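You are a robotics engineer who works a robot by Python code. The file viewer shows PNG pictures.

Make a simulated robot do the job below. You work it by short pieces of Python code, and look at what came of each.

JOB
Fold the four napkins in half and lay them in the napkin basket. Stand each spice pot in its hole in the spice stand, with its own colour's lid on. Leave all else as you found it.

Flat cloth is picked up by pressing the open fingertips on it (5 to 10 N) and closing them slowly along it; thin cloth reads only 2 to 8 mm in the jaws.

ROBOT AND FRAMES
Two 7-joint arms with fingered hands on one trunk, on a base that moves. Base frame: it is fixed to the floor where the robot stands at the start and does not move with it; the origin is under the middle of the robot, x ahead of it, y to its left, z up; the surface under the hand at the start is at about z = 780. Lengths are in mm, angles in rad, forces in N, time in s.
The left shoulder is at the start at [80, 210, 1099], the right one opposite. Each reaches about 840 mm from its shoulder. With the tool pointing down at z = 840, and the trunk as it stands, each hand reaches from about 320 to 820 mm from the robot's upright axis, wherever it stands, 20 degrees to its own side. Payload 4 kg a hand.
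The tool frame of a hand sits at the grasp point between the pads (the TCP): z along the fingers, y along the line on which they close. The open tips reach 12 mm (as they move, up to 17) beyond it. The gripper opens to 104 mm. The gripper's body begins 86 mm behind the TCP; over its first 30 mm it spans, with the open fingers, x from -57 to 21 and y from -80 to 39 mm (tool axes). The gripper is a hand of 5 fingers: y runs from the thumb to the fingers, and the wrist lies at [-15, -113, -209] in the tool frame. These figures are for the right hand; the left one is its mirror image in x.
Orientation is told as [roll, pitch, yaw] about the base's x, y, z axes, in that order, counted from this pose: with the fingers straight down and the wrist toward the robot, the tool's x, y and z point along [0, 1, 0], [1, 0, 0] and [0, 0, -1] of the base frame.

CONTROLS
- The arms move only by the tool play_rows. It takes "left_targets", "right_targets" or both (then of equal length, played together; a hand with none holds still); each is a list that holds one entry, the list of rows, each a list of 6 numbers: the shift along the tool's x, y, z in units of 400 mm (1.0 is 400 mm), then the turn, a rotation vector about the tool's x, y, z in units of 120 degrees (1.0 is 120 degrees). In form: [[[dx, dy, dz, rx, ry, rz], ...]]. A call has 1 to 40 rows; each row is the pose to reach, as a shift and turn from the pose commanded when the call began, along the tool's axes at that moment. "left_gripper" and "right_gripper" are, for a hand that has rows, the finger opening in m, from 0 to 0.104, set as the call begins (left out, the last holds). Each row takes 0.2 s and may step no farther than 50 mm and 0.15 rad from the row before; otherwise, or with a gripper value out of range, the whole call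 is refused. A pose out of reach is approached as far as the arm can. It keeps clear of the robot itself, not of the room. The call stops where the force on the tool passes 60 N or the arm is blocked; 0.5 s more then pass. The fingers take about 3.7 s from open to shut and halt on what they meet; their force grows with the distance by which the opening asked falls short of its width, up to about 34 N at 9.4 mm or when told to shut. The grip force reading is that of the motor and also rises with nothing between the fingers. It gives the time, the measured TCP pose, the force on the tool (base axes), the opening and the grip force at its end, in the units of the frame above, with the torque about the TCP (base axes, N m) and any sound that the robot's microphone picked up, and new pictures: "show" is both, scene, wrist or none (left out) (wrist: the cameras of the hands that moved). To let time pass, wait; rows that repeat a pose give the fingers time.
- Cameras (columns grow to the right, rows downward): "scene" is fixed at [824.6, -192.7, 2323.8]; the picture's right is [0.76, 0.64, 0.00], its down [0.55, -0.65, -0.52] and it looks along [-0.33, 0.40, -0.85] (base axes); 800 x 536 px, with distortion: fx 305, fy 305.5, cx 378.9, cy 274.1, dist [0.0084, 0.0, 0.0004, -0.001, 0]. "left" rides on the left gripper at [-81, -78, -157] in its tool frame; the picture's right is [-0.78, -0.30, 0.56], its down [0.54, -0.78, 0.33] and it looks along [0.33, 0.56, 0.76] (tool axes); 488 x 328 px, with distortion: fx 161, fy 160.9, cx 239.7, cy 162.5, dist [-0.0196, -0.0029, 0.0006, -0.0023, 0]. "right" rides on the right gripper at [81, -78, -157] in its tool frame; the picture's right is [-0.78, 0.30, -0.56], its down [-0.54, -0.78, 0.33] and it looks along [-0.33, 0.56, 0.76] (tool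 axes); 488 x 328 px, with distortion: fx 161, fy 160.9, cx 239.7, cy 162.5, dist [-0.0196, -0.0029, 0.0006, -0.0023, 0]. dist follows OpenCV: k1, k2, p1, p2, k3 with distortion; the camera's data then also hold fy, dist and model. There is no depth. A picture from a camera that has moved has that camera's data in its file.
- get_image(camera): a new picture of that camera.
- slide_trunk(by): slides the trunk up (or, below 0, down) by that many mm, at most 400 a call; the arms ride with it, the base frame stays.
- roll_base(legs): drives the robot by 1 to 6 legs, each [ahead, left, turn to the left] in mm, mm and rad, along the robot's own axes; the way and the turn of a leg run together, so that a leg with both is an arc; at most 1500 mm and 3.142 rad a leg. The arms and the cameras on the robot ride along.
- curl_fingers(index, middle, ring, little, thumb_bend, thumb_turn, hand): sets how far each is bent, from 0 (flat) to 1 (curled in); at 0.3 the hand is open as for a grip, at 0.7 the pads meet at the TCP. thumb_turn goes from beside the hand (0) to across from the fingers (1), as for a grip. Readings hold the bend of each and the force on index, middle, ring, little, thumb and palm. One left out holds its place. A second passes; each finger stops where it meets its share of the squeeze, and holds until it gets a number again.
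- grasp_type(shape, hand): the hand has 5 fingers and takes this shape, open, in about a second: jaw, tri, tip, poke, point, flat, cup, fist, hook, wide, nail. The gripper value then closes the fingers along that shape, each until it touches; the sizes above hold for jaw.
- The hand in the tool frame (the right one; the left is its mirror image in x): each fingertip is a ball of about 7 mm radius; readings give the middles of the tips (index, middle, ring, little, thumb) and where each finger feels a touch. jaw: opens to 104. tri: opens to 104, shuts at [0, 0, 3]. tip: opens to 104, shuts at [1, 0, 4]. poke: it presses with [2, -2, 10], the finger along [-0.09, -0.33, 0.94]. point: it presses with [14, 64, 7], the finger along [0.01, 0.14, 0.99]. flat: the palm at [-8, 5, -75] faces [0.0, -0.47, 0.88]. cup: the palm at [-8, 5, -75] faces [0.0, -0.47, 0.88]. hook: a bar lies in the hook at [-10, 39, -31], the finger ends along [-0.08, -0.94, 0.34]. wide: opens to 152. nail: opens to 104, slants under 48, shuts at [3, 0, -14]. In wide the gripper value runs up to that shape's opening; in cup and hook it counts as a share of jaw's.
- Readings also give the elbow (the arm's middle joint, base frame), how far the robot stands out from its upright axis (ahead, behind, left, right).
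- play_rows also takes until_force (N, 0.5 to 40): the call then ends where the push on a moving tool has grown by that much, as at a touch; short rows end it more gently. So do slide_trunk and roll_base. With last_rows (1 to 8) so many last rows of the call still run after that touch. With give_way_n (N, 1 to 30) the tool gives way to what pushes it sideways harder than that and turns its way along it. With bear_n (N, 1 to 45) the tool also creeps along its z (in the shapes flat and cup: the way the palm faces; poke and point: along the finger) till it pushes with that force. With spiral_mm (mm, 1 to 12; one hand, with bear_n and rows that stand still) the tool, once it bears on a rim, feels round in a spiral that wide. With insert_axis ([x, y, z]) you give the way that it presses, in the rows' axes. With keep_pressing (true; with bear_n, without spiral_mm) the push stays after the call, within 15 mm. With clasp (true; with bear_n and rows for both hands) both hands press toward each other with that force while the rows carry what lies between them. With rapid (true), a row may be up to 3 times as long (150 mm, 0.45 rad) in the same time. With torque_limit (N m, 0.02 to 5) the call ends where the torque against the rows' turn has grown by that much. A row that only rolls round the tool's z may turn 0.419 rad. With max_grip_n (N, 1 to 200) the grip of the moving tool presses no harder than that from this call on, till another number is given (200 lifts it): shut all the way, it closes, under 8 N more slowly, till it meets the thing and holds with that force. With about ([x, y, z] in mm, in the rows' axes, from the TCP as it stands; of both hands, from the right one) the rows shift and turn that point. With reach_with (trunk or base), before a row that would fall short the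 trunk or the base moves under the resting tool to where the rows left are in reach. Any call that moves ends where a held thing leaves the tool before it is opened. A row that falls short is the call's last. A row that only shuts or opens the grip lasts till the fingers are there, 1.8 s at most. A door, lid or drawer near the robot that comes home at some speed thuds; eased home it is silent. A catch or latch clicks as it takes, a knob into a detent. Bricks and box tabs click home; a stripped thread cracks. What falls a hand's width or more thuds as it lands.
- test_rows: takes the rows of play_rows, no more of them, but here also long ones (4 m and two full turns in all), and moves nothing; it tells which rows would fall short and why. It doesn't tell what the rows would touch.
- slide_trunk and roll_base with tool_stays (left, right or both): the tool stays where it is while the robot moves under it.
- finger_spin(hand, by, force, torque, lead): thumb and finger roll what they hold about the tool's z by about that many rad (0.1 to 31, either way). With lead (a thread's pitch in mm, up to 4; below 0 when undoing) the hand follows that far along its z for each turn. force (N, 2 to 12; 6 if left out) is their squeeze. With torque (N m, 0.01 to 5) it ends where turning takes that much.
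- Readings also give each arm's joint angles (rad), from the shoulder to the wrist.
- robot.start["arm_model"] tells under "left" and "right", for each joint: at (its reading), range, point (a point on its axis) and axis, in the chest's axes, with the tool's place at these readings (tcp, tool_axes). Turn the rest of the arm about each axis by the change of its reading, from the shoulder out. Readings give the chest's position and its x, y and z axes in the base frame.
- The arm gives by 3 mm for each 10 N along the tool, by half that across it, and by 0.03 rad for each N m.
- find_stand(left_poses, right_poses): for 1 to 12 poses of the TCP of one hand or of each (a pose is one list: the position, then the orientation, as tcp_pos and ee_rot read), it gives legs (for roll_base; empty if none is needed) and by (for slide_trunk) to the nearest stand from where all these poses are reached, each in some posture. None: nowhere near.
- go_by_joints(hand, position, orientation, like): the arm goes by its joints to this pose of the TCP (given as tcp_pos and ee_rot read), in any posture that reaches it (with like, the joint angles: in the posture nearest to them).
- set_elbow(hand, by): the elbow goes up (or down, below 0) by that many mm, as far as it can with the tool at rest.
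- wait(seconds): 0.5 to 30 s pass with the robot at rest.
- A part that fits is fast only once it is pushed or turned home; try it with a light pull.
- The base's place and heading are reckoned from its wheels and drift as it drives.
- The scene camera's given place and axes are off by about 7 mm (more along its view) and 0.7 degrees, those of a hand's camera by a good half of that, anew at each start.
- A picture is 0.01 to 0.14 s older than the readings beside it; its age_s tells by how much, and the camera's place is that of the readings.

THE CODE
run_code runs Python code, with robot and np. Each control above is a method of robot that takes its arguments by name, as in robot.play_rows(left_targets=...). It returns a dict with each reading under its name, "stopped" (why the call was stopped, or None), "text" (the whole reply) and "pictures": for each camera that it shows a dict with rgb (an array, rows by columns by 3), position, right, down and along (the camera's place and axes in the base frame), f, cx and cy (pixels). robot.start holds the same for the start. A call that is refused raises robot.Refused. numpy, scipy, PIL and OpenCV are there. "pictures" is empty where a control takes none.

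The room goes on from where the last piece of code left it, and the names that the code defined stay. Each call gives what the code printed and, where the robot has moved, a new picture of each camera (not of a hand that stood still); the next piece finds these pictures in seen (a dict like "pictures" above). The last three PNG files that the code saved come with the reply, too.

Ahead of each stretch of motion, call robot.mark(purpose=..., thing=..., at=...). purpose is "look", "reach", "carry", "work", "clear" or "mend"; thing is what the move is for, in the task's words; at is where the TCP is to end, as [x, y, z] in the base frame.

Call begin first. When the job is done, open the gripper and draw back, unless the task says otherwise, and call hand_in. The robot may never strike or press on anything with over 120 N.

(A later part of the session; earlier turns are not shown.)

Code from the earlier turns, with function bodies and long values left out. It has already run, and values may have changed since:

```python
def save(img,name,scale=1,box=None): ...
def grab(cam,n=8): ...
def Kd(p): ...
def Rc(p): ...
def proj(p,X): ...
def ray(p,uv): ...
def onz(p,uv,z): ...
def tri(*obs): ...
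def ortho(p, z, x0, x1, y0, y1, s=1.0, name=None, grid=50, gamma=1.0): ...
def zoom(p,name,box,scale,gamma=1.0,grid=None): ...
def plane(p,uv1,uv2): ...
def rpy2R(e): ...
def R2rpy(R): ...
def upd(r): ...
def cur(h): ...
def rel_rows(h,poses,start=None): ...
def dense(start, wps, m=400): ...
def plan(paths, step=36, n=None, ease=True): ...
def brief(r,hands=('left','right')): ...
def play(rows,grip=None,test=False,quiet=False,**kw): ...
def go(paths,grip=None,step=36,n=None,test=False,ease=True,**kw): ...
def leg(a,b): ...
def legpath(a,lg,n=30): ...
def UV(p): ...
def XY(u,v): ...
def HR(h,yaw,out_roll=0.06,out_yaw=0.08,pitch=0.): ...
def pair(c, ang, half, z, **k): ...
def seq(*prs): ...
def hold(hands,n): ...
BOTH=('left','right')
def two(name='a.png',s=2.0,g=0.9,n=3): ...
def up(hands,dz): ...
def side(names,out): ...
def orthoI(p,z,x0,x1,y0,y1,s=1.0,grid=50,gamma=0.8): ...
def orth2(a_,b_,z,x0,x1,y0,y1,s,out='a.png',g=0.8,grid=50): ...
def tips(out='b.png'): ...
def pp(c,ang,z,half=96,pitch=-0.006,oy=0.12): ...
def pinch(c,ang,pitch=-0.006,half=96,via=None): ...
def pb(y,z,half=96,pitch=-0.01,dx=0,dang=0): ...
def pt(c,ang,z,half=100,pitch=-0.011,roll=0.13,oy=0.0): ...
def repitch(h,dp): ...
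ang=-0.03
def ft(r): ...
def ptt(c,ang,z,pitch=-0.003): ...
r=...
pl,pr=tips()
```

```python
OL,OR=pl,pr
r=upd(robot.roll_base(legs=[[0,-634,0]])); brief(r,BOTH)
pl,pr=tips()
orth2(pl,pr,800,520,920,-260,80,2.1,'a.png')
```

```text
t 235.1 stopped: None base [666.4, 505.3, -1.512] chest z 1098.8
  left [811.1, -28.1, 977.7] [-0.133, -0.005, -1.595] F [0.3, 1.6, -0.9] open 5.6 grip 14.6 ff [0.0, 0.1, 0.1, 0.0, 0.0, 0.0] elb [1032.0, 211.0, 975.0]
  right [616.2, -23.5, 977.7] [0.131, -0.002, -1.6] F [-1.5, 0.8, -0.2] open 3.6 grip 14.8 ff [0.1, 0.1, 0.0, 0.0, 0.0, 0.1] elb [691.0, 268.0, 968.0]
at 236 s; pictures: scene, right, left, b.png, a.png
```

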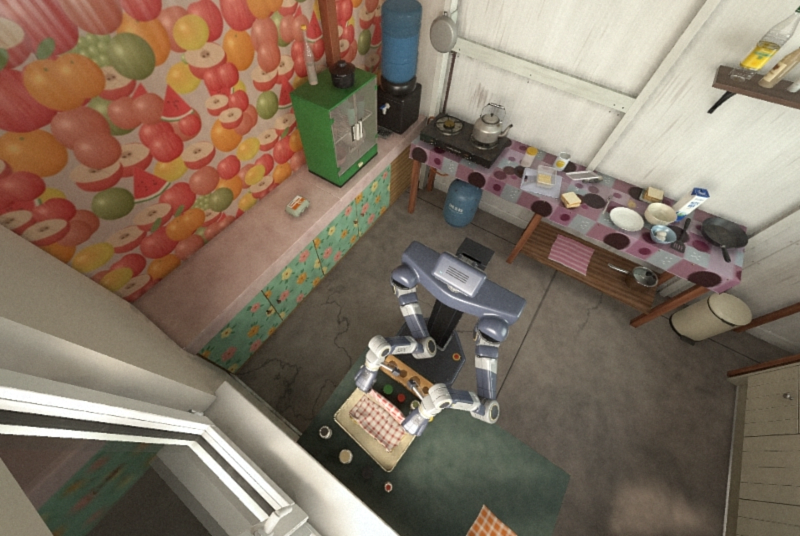

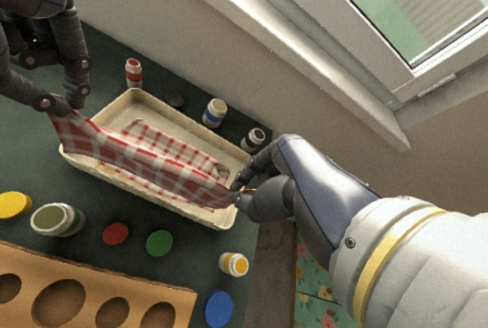

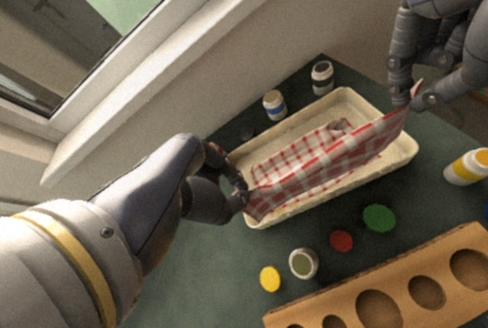

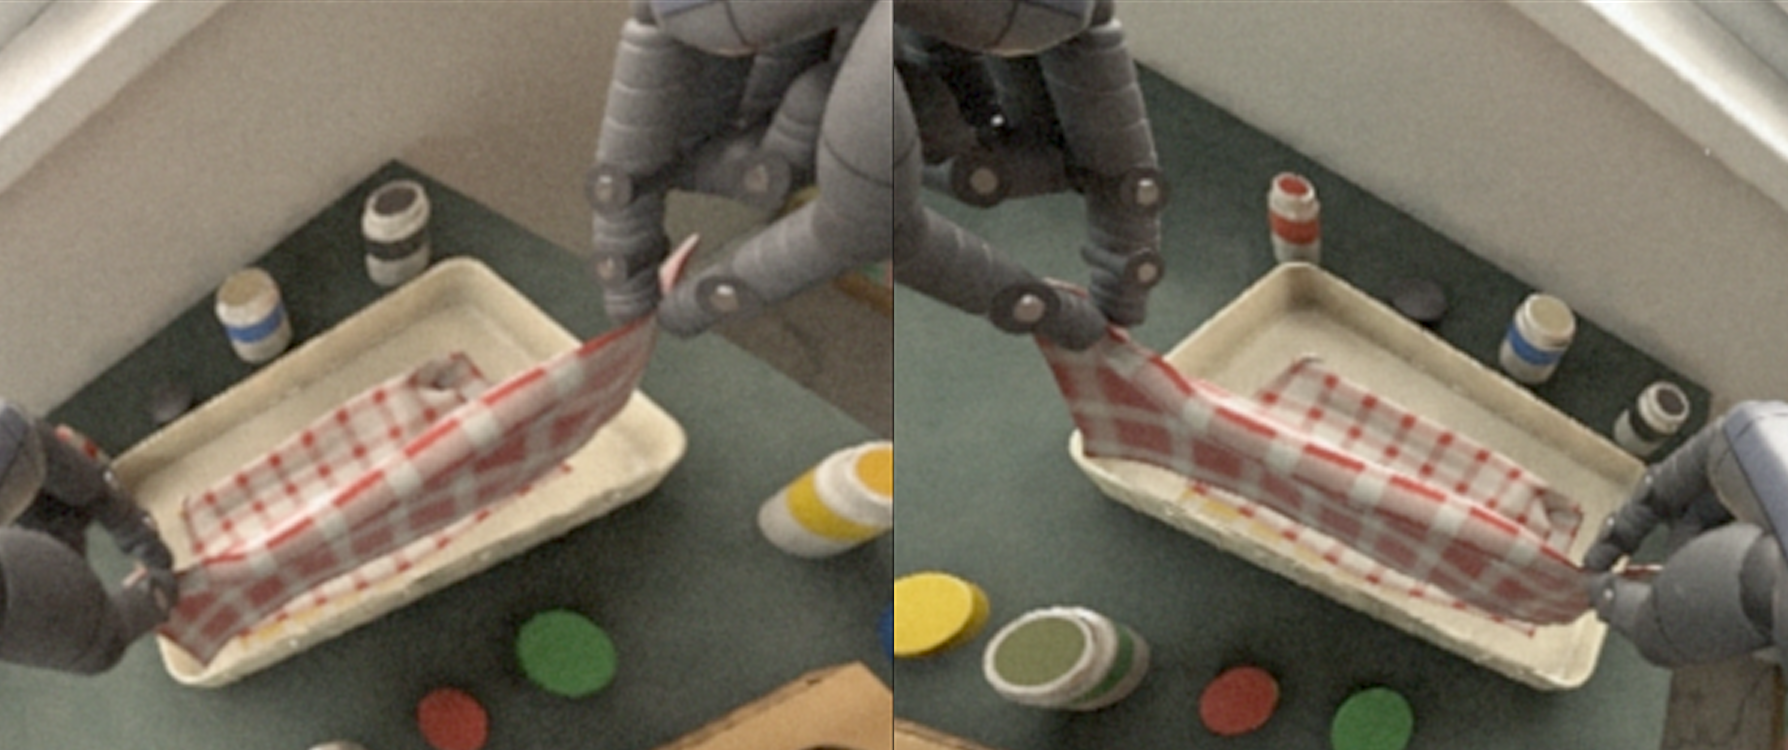

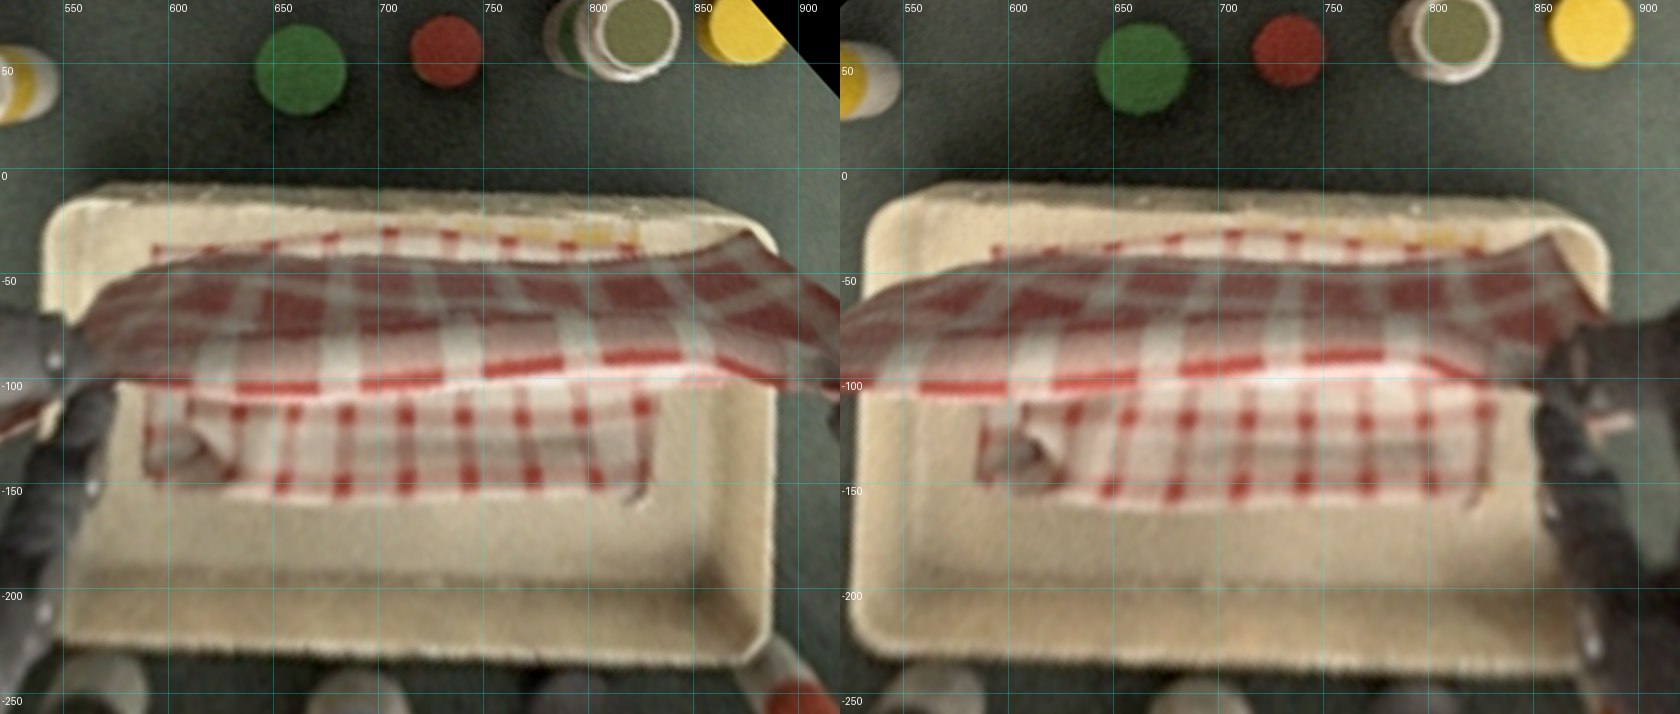

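```python
L3=grab('left',6);R3=grab('right',6)
orth2(L3,R3,824,500,920,-260,40,2.0,'a.png')
side([zoom(L3,None,(220,60,440,250),4,0.7),zoom(R3,None,(40,60,260,250),4,0.7)],'b.png')
```

```text
at 236 s; pictures: a.png, b.png
```

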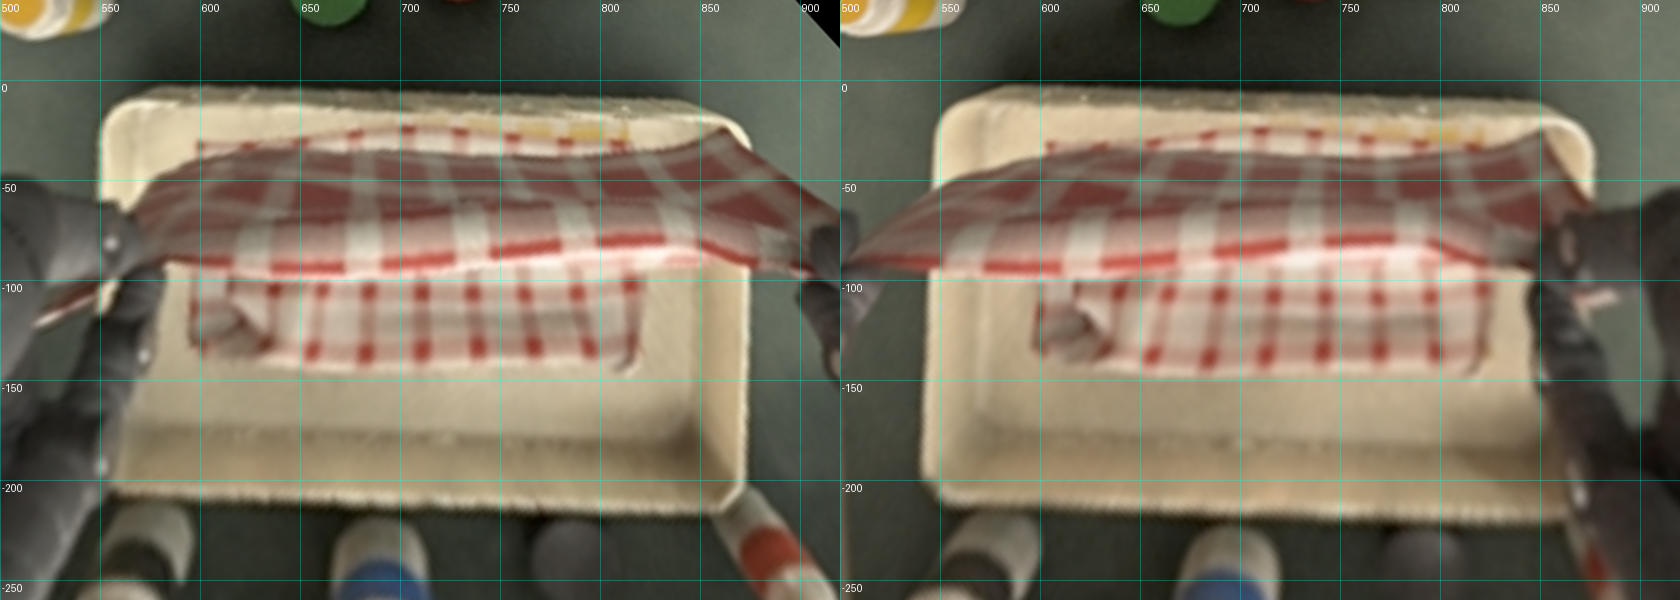

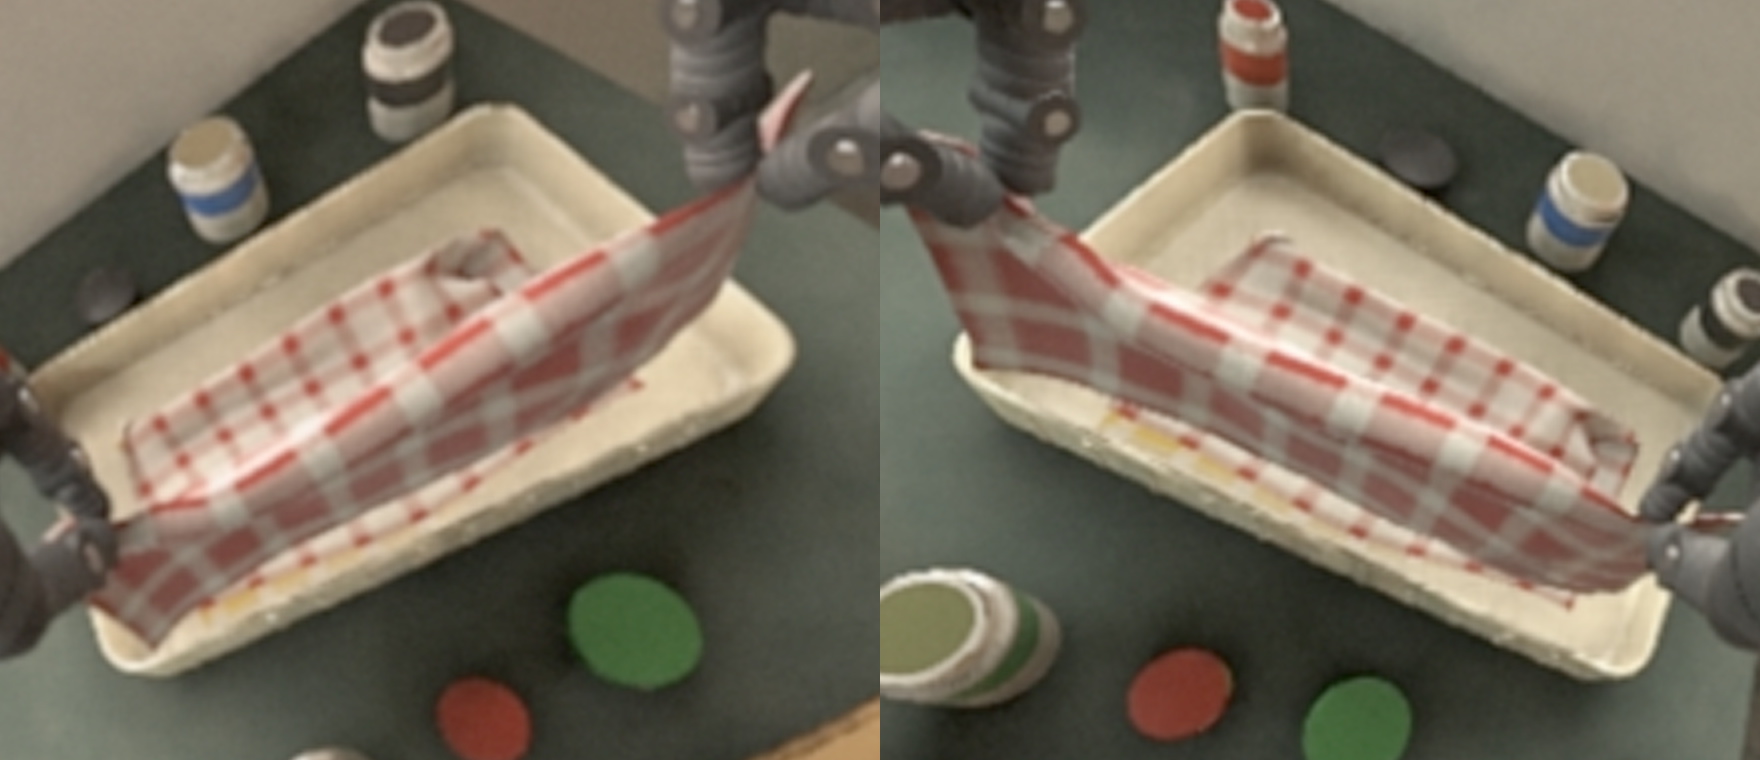

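```python
def pbt(y,z,pitch=-0.003,half=96.8,dx=0): return pair((711+dx+(y+113)*0.022,y),-0.022,half,z,out_roll=0.13,out_yaw=0.0,pitch=pitch)
r=go(seq(pbt(-28,955),pbt(-36,934),pbt(-62,921),pbt(-86,892),pbt(-112,874),pbt(-136,857)),step=17)
pl,pr=tips()
orth2(pl,pr,797,520,920,-260,40,2.1,'a.png')
```

```text
t 238.6 stopped: None base [666.1, 505.3, -1.512] chest z 1098.5
  left [805.4, -138.3, 857.1] [-0.131, -0.005, -1.597] F [0.5, 1.4, 0.1] open 5.6 grip 14.5 ff [0.0, 0.0, 0.0, 0.0, 0.0, 0.1] elb [1000.0, 210.0, 945.0]
  right [612.0, -133.8, 857.0] [0.131, 0.0, -1.592] F [-0.9, 1.2, -0.3] open 3.6 grip 14.8 ff [0.0, 0.0, 0.0, 0.0, 0.1, 0.0] elb [652.0, 244.0, 937.0]
  >> left joints allow a turn about the tool's z of: [1.571, -1.571]
  >> right joints allow a turn about the tool's z of: [1.745, -1.92]
at 239 s; pictures: scene, right, left, b.png, a.png
```

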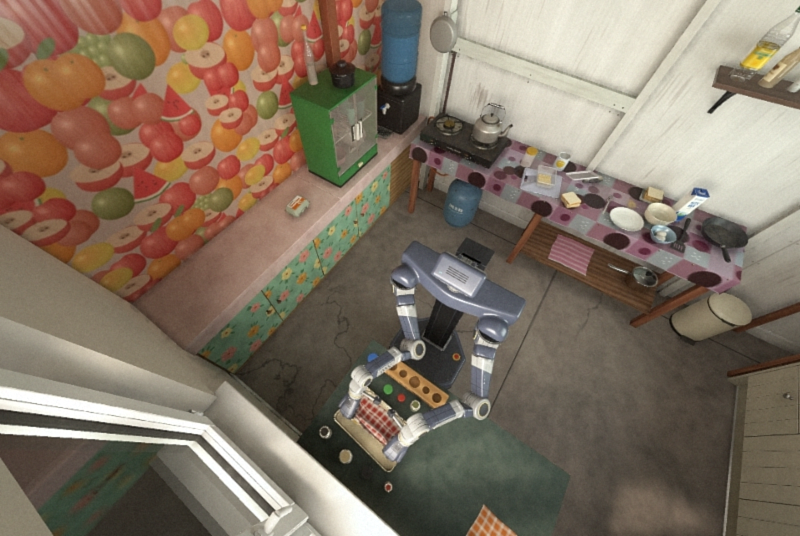

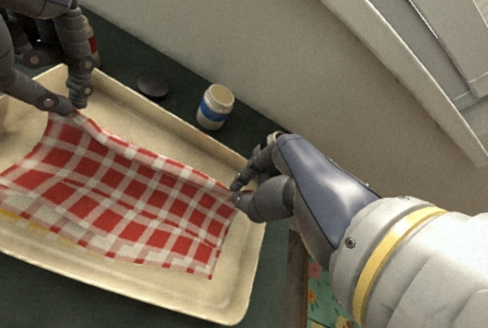

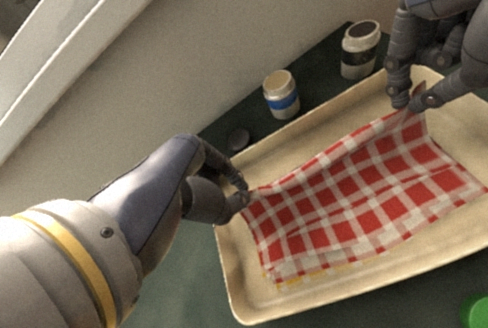

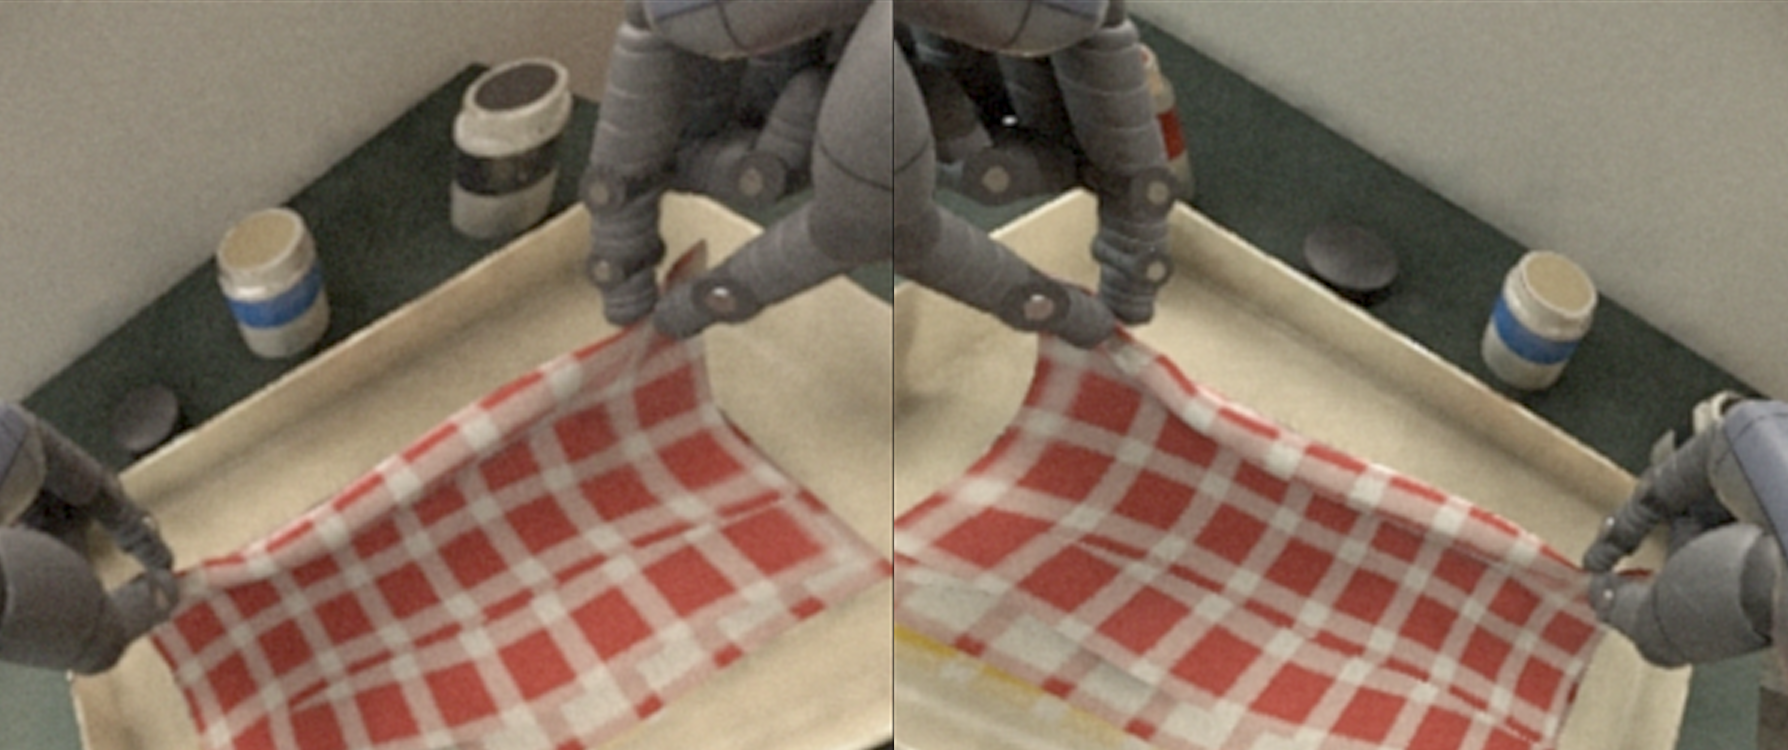

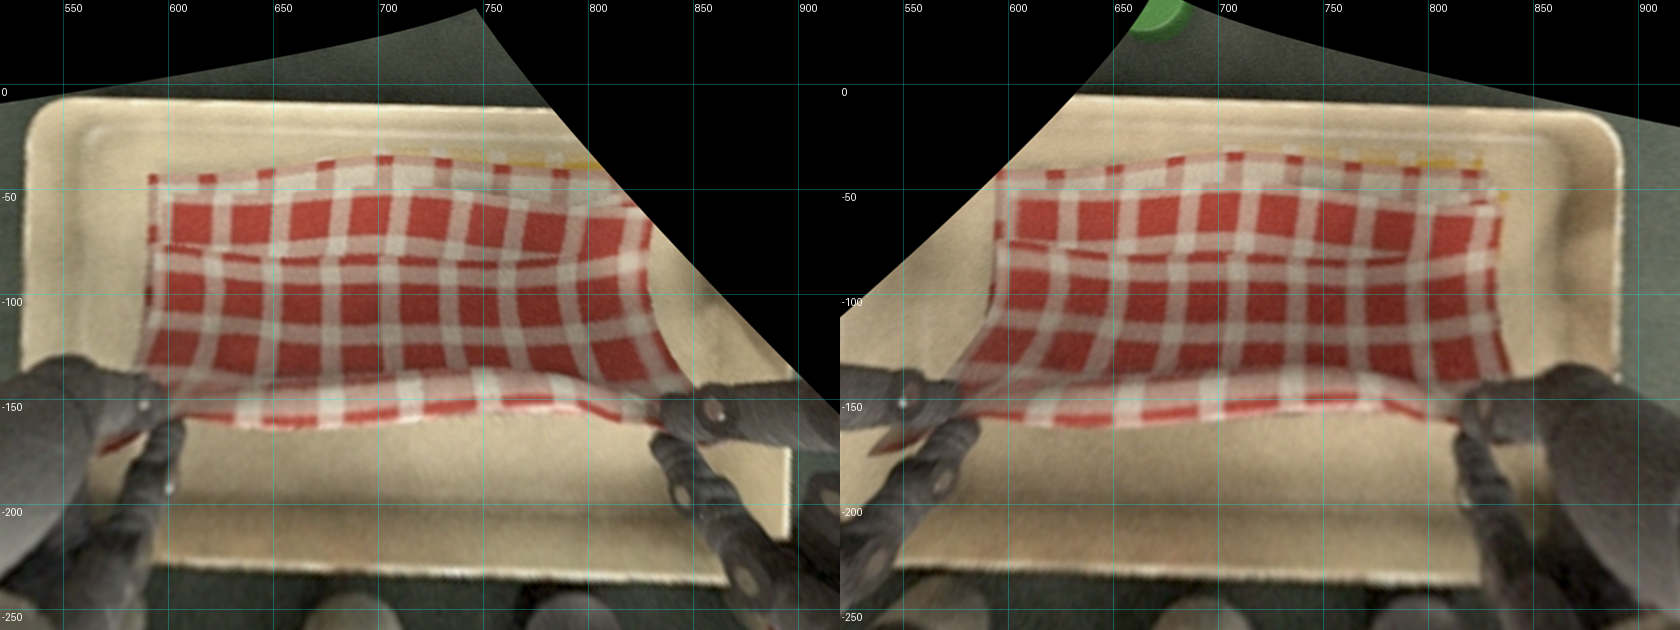

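```python
robot.mark(purpose='mend',thing='red napkin',at=[711,-46,914])
r=go(seq(pbt(-112,880),pbt(-84,905),pbt(-58,916),pbt(-44,915)),step=17)
pl,pr=tips()
orth2(pl,pr,797,520,920,-200,40,2.1,'a.png')
```

```text
t 240.8 stopped: None base [666.1, 505.3, -1.512] chest z 1098.9
  left [809.8, -46.2, 915.0] [-0.126, 0.0, -1.587] F [1.9, -1.3, 0.5] open 5.6 grip 15.4 ff [0.0, 0.0, 0.0, 0.0, 0.0, 0.1] elb [1027.0, 231.0, 938.0]
  right [616.4, -41.5, 915.0] [0.129, -0.003, -1.592] F [-0.5, 1.8, -0.6] open 3.6 grip 14.9 ff [0.0, 0.0, 0.0, 0.1, 0.0, 0.1] elb [676.0, 285.0, 930.0]
  >> left joints allow a turn about the tool's z of: [2.269, -2.269]
  >> right joints allow a turn about the tool's z of: [2.269, -2.793]
at 241 s; pictures: scene, right, left, b.png, a.png
```

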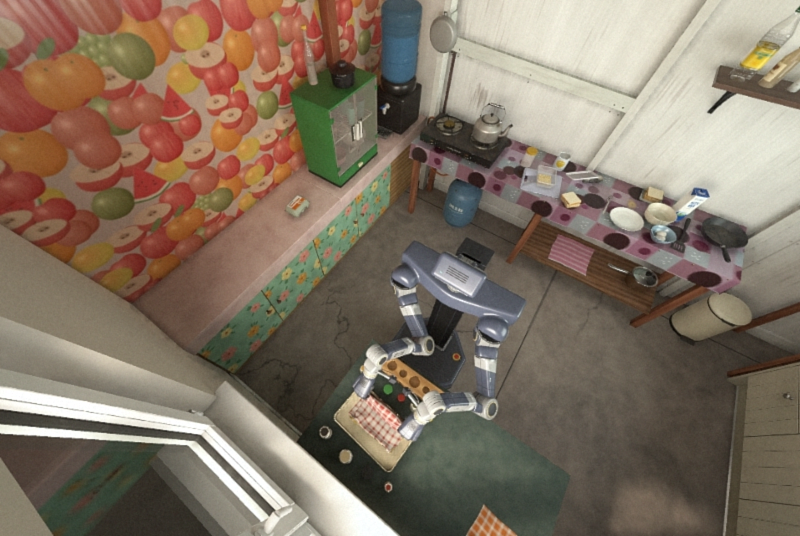

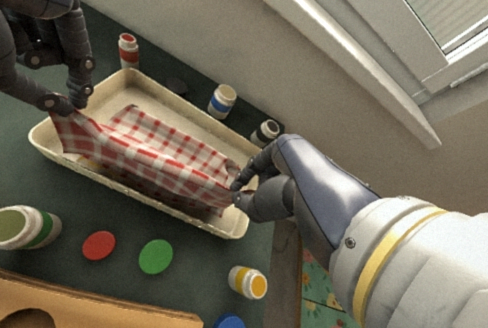

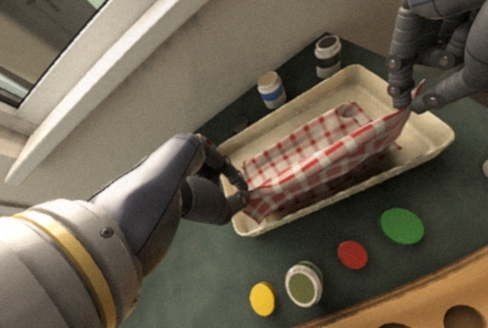

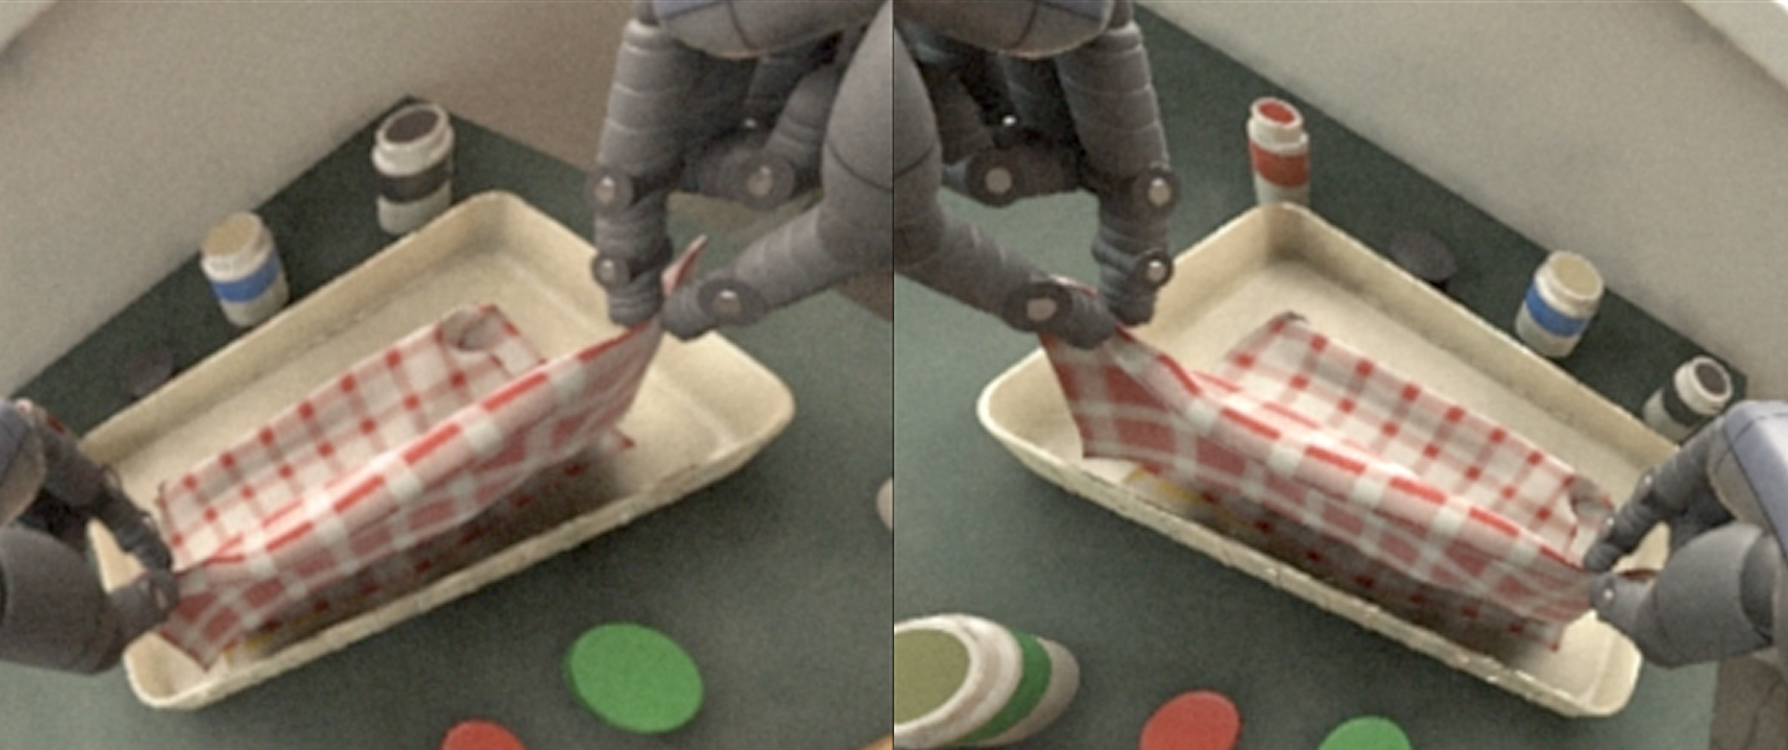

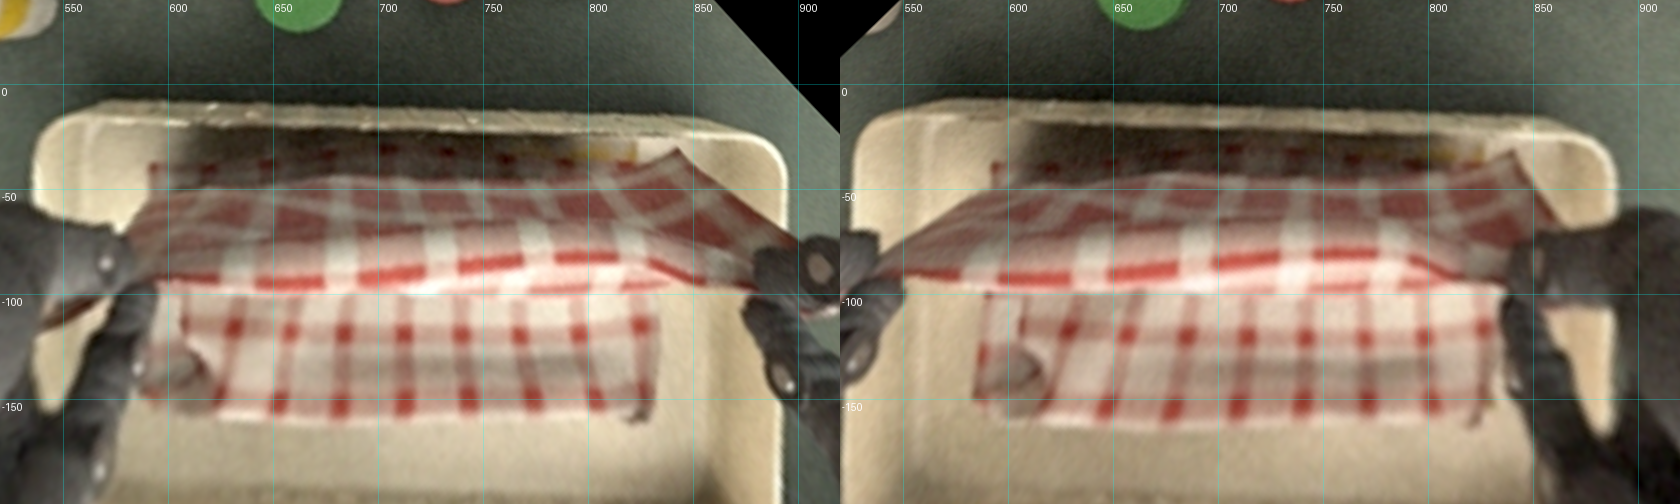

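```python
robot.mark(purpose='carry',thing='red napkin',at=[711,-150,820])
r=go(seq(pbt(-46,906),pbt(-54,896),pbt(-70,883),pbt(-89,866),pbt(-108,852),pbt(-126,841)),step=15)
pl,pr=tips()
orth2(pl,pr,799,520,920,-240,40,2.1,'a.png')
```

```text
t 243.6 stopped: None base [666.1, 505.3, -1.512] chest z 1099.4
  left [806.7, -127.7, 841.5] [-0.133, -0.005, -1.597] F [-0.1, 1.2, 0.5] open 5.6 grip 15.5 ff [0.1, 0.0, 0.0, 0.0, 0.0, 0.0] elb [1003.0, 221.0, 933.0]
  right [613.1, -124.2, 840.8] [0.129, -0.002, -1.592] F [-0.8, 1.9, 0.4] open 3.6 grip 14.6 ff [0.1, 0.0, 0.0, 0.0, 0.1, 0.1] elb [651.0, 257.0, 925.0]
  >> left joints allow a turn about the tool's z of: [1.571, -1.745]
  >> right joints allow a turn about the tool's z of: [1.745, -1.92]
at 244 s; pictures: scene, right, left, b.png, a.png
```

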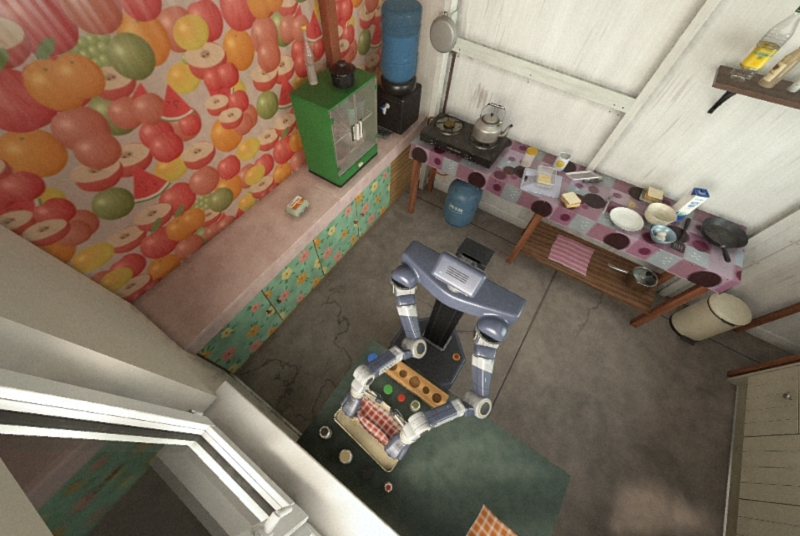

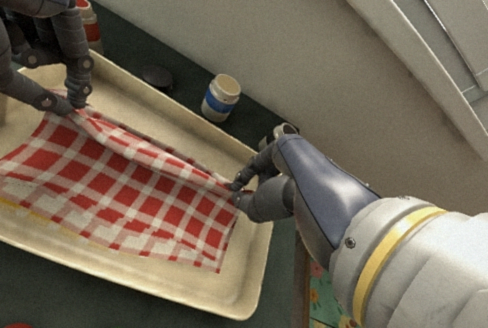

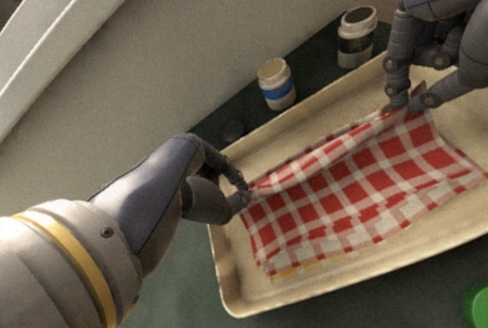

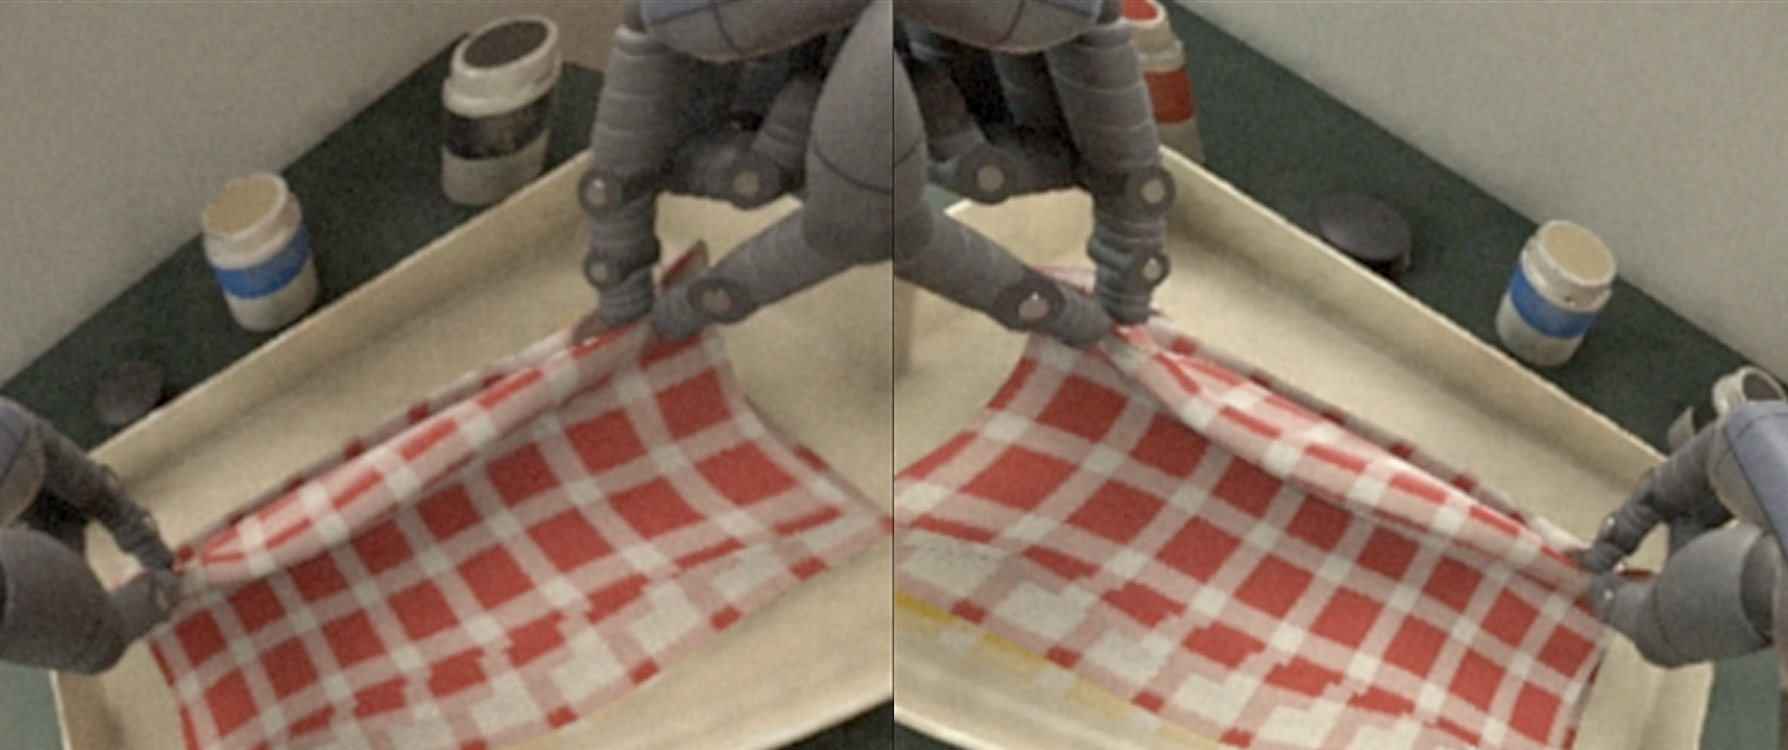

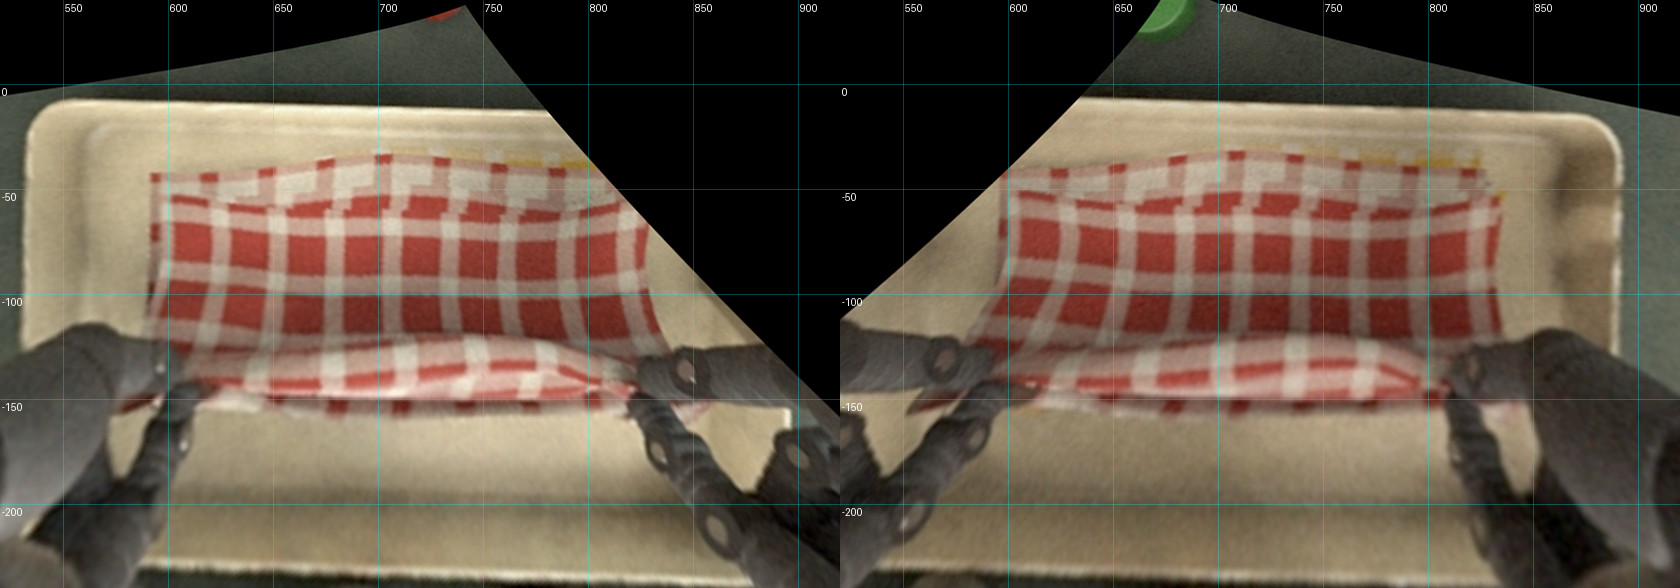

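```python
r=go(seq(pbt(-142,833,pitch=0.10),pbt(-155,823,pitch=0.2),pbt(-161,818,pitch=0.26)),n=6)
pl,pr=tips()
orth2(pl,pr,799,520,920,-240,40,2.1,'a.png')
```

```text
t 245.9 stopped: None base [666.1, 505.3, -1.512] chest z 1099.4
  left [807.1, -163.8, 818.3] [-0.127, 0.258, -1.593] F [0.4, 0.6, 0.8] open 5.6 grip 14.8 ff [0.0, 0.0, 0.1, 0.1, 0.1, 0.1] elb [955.0, 171.0, 988.0]
  right [614.3, -159.2, 817.8] [0.133, 0.258, -1.595] F [0.9, 0.6, 0.0] open 3.5 grip 15.1 ff [0.1, 0.0, 0.0, 0.0, 0.1, 0.1] elb [622.0, 190.1, 976.0]
  >> left joints allow a turn about the tool's z of: [0.698, -0.873]
  >> right joints allow a turn about the tool's z of: [0.873, -1.222]
at 246 s; pictures: scene, right, left, b.png, a.png
```

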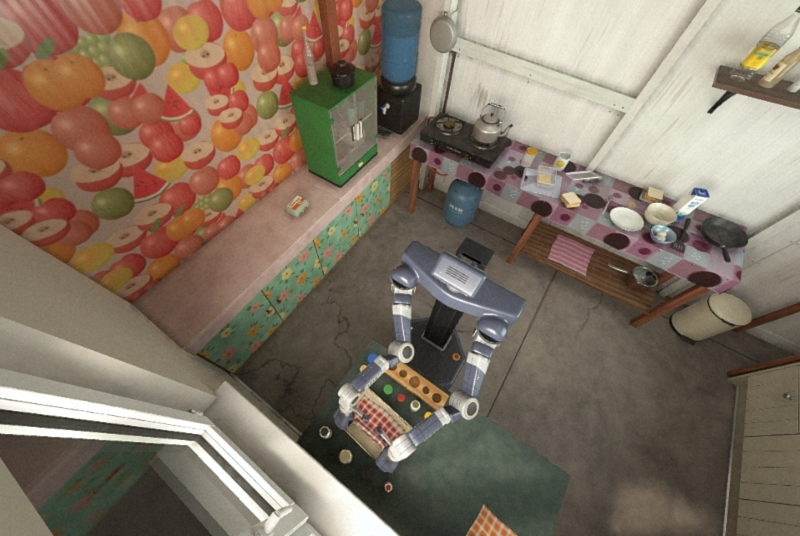

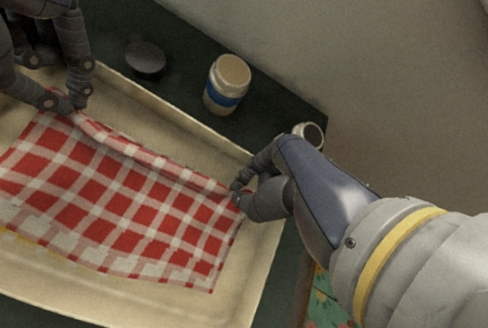

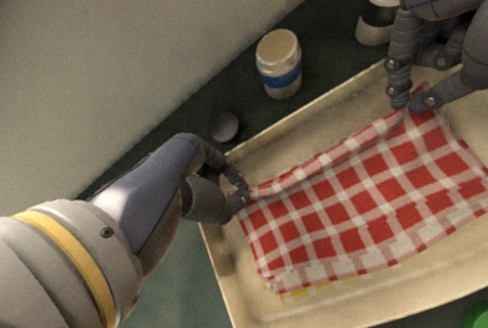

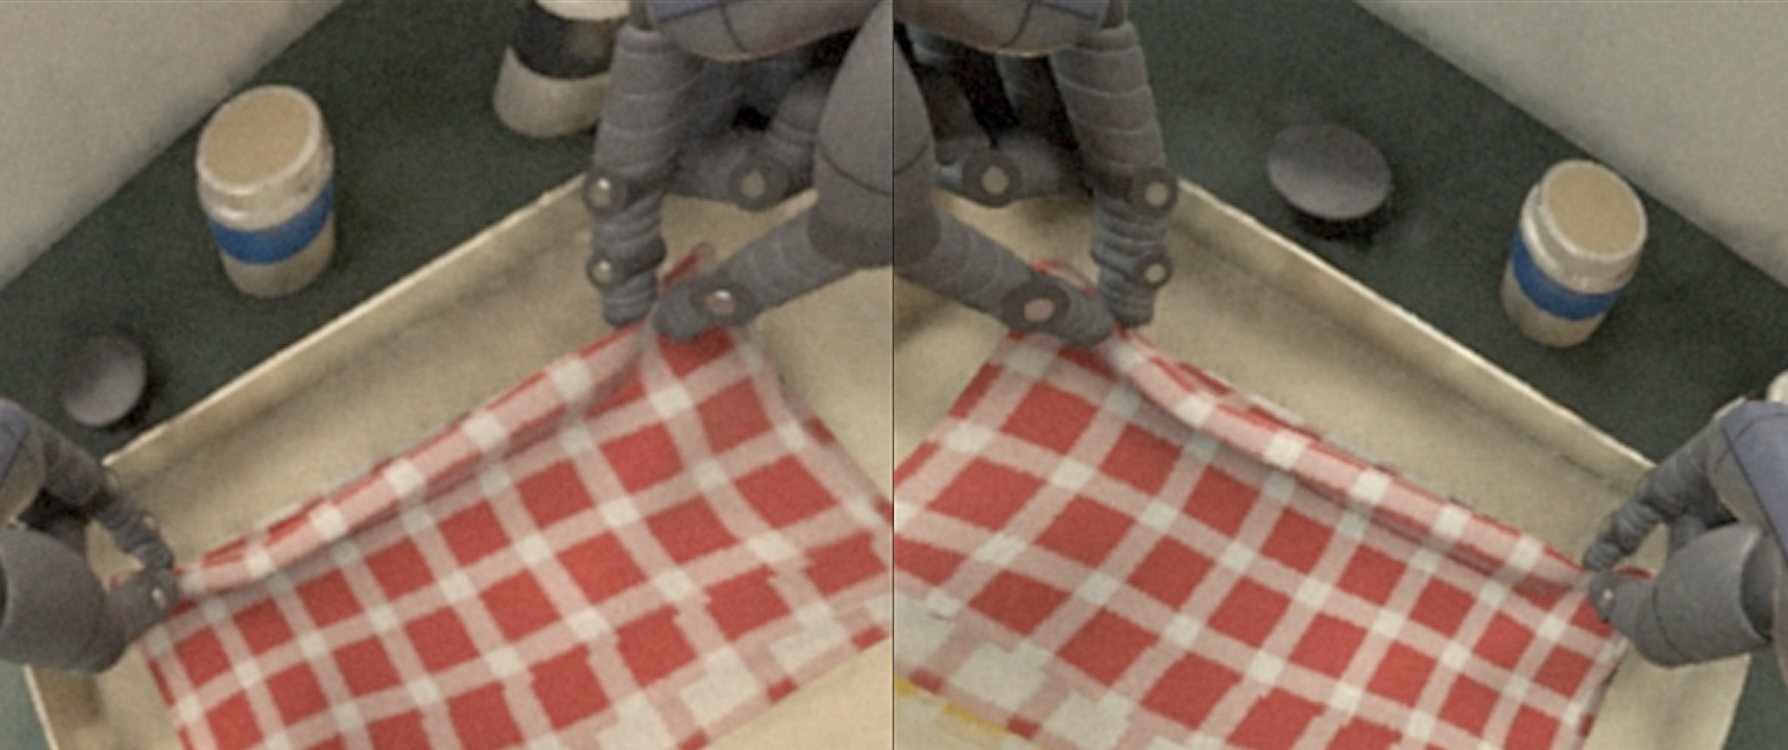

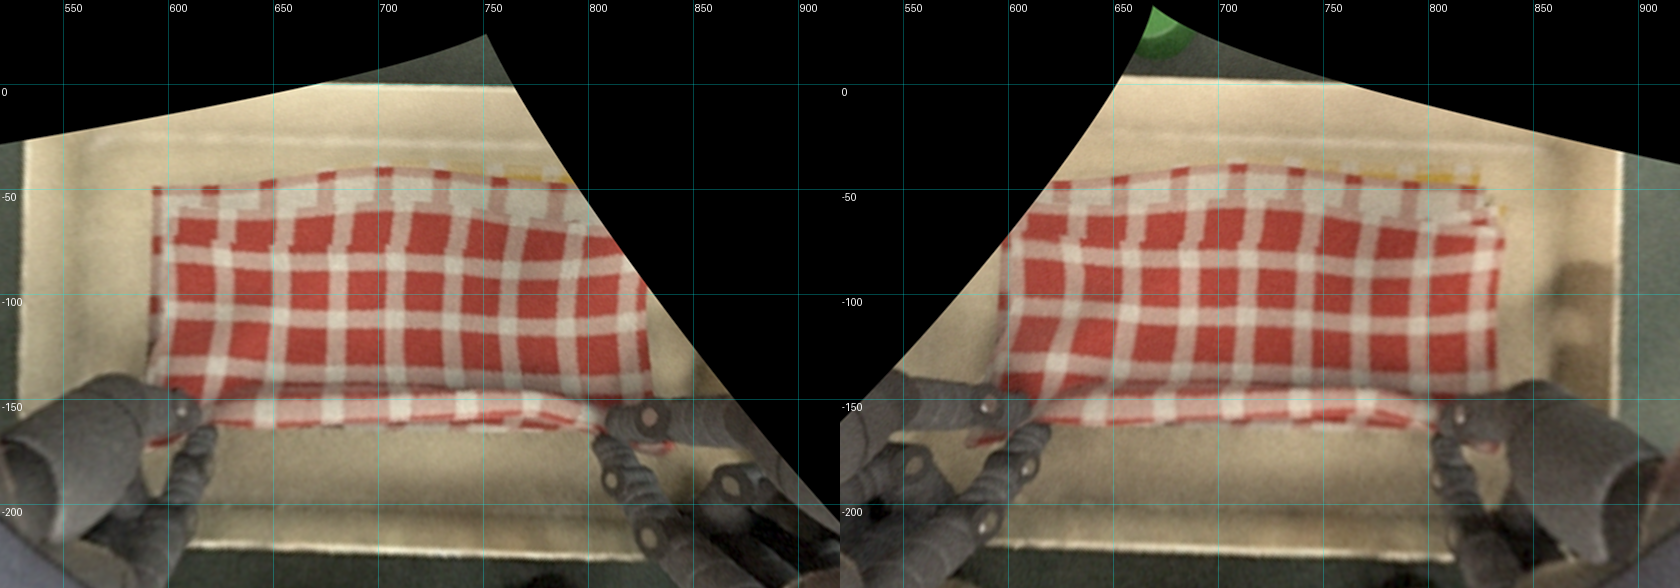

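```python
robot.mark(purpose='clear',thing='red napkin',at=[711,-150,900])
r=go(seq(pbt(-160,818,pitch=0.26)),n=4,grip={'left':22,'right':22},quiet=True)
r=go(seq(pbt(-162,845,pitch=0.22,half=99),pbt(-150,900,pitch=0.08,half=100)),n=6)
pl,pr=tips()
orth2(pl,pr,799,520,920,-240,40,2.1,'a.png')
```

```text
t 248.6 stopped: None base [666.1, 505.3, -1.512] chest z 1099.5
  left [810.5, -152.0, 899.4] [-0.134, 0.091, -1.588] F [0.0, 0.2, -1.3] open 22.5 grip 0.0 ff [0.0, 0.0, 0.0, 0.0, 0.0, 0.0] elb [991.0, 182.0, 990.0]
  right [610.8, -148.4, 900.4] [0.124, 0.077, -1.59] F [-0.1, 1.3, -0.4] open 22.0 grip 0.1 ff [0.0, 0.0, 0.1, 0.1, 0.0, 0.0] elb [649.0, 210.0, 980.0]
  >> left joints allow a turn about the tool's z of: [1.222, -1.396]
  >> right joints allow a turn about the tool's z of: [1.396, -1.571]
at 249 s; pictures: scene, right, left, b.png, a.png
```

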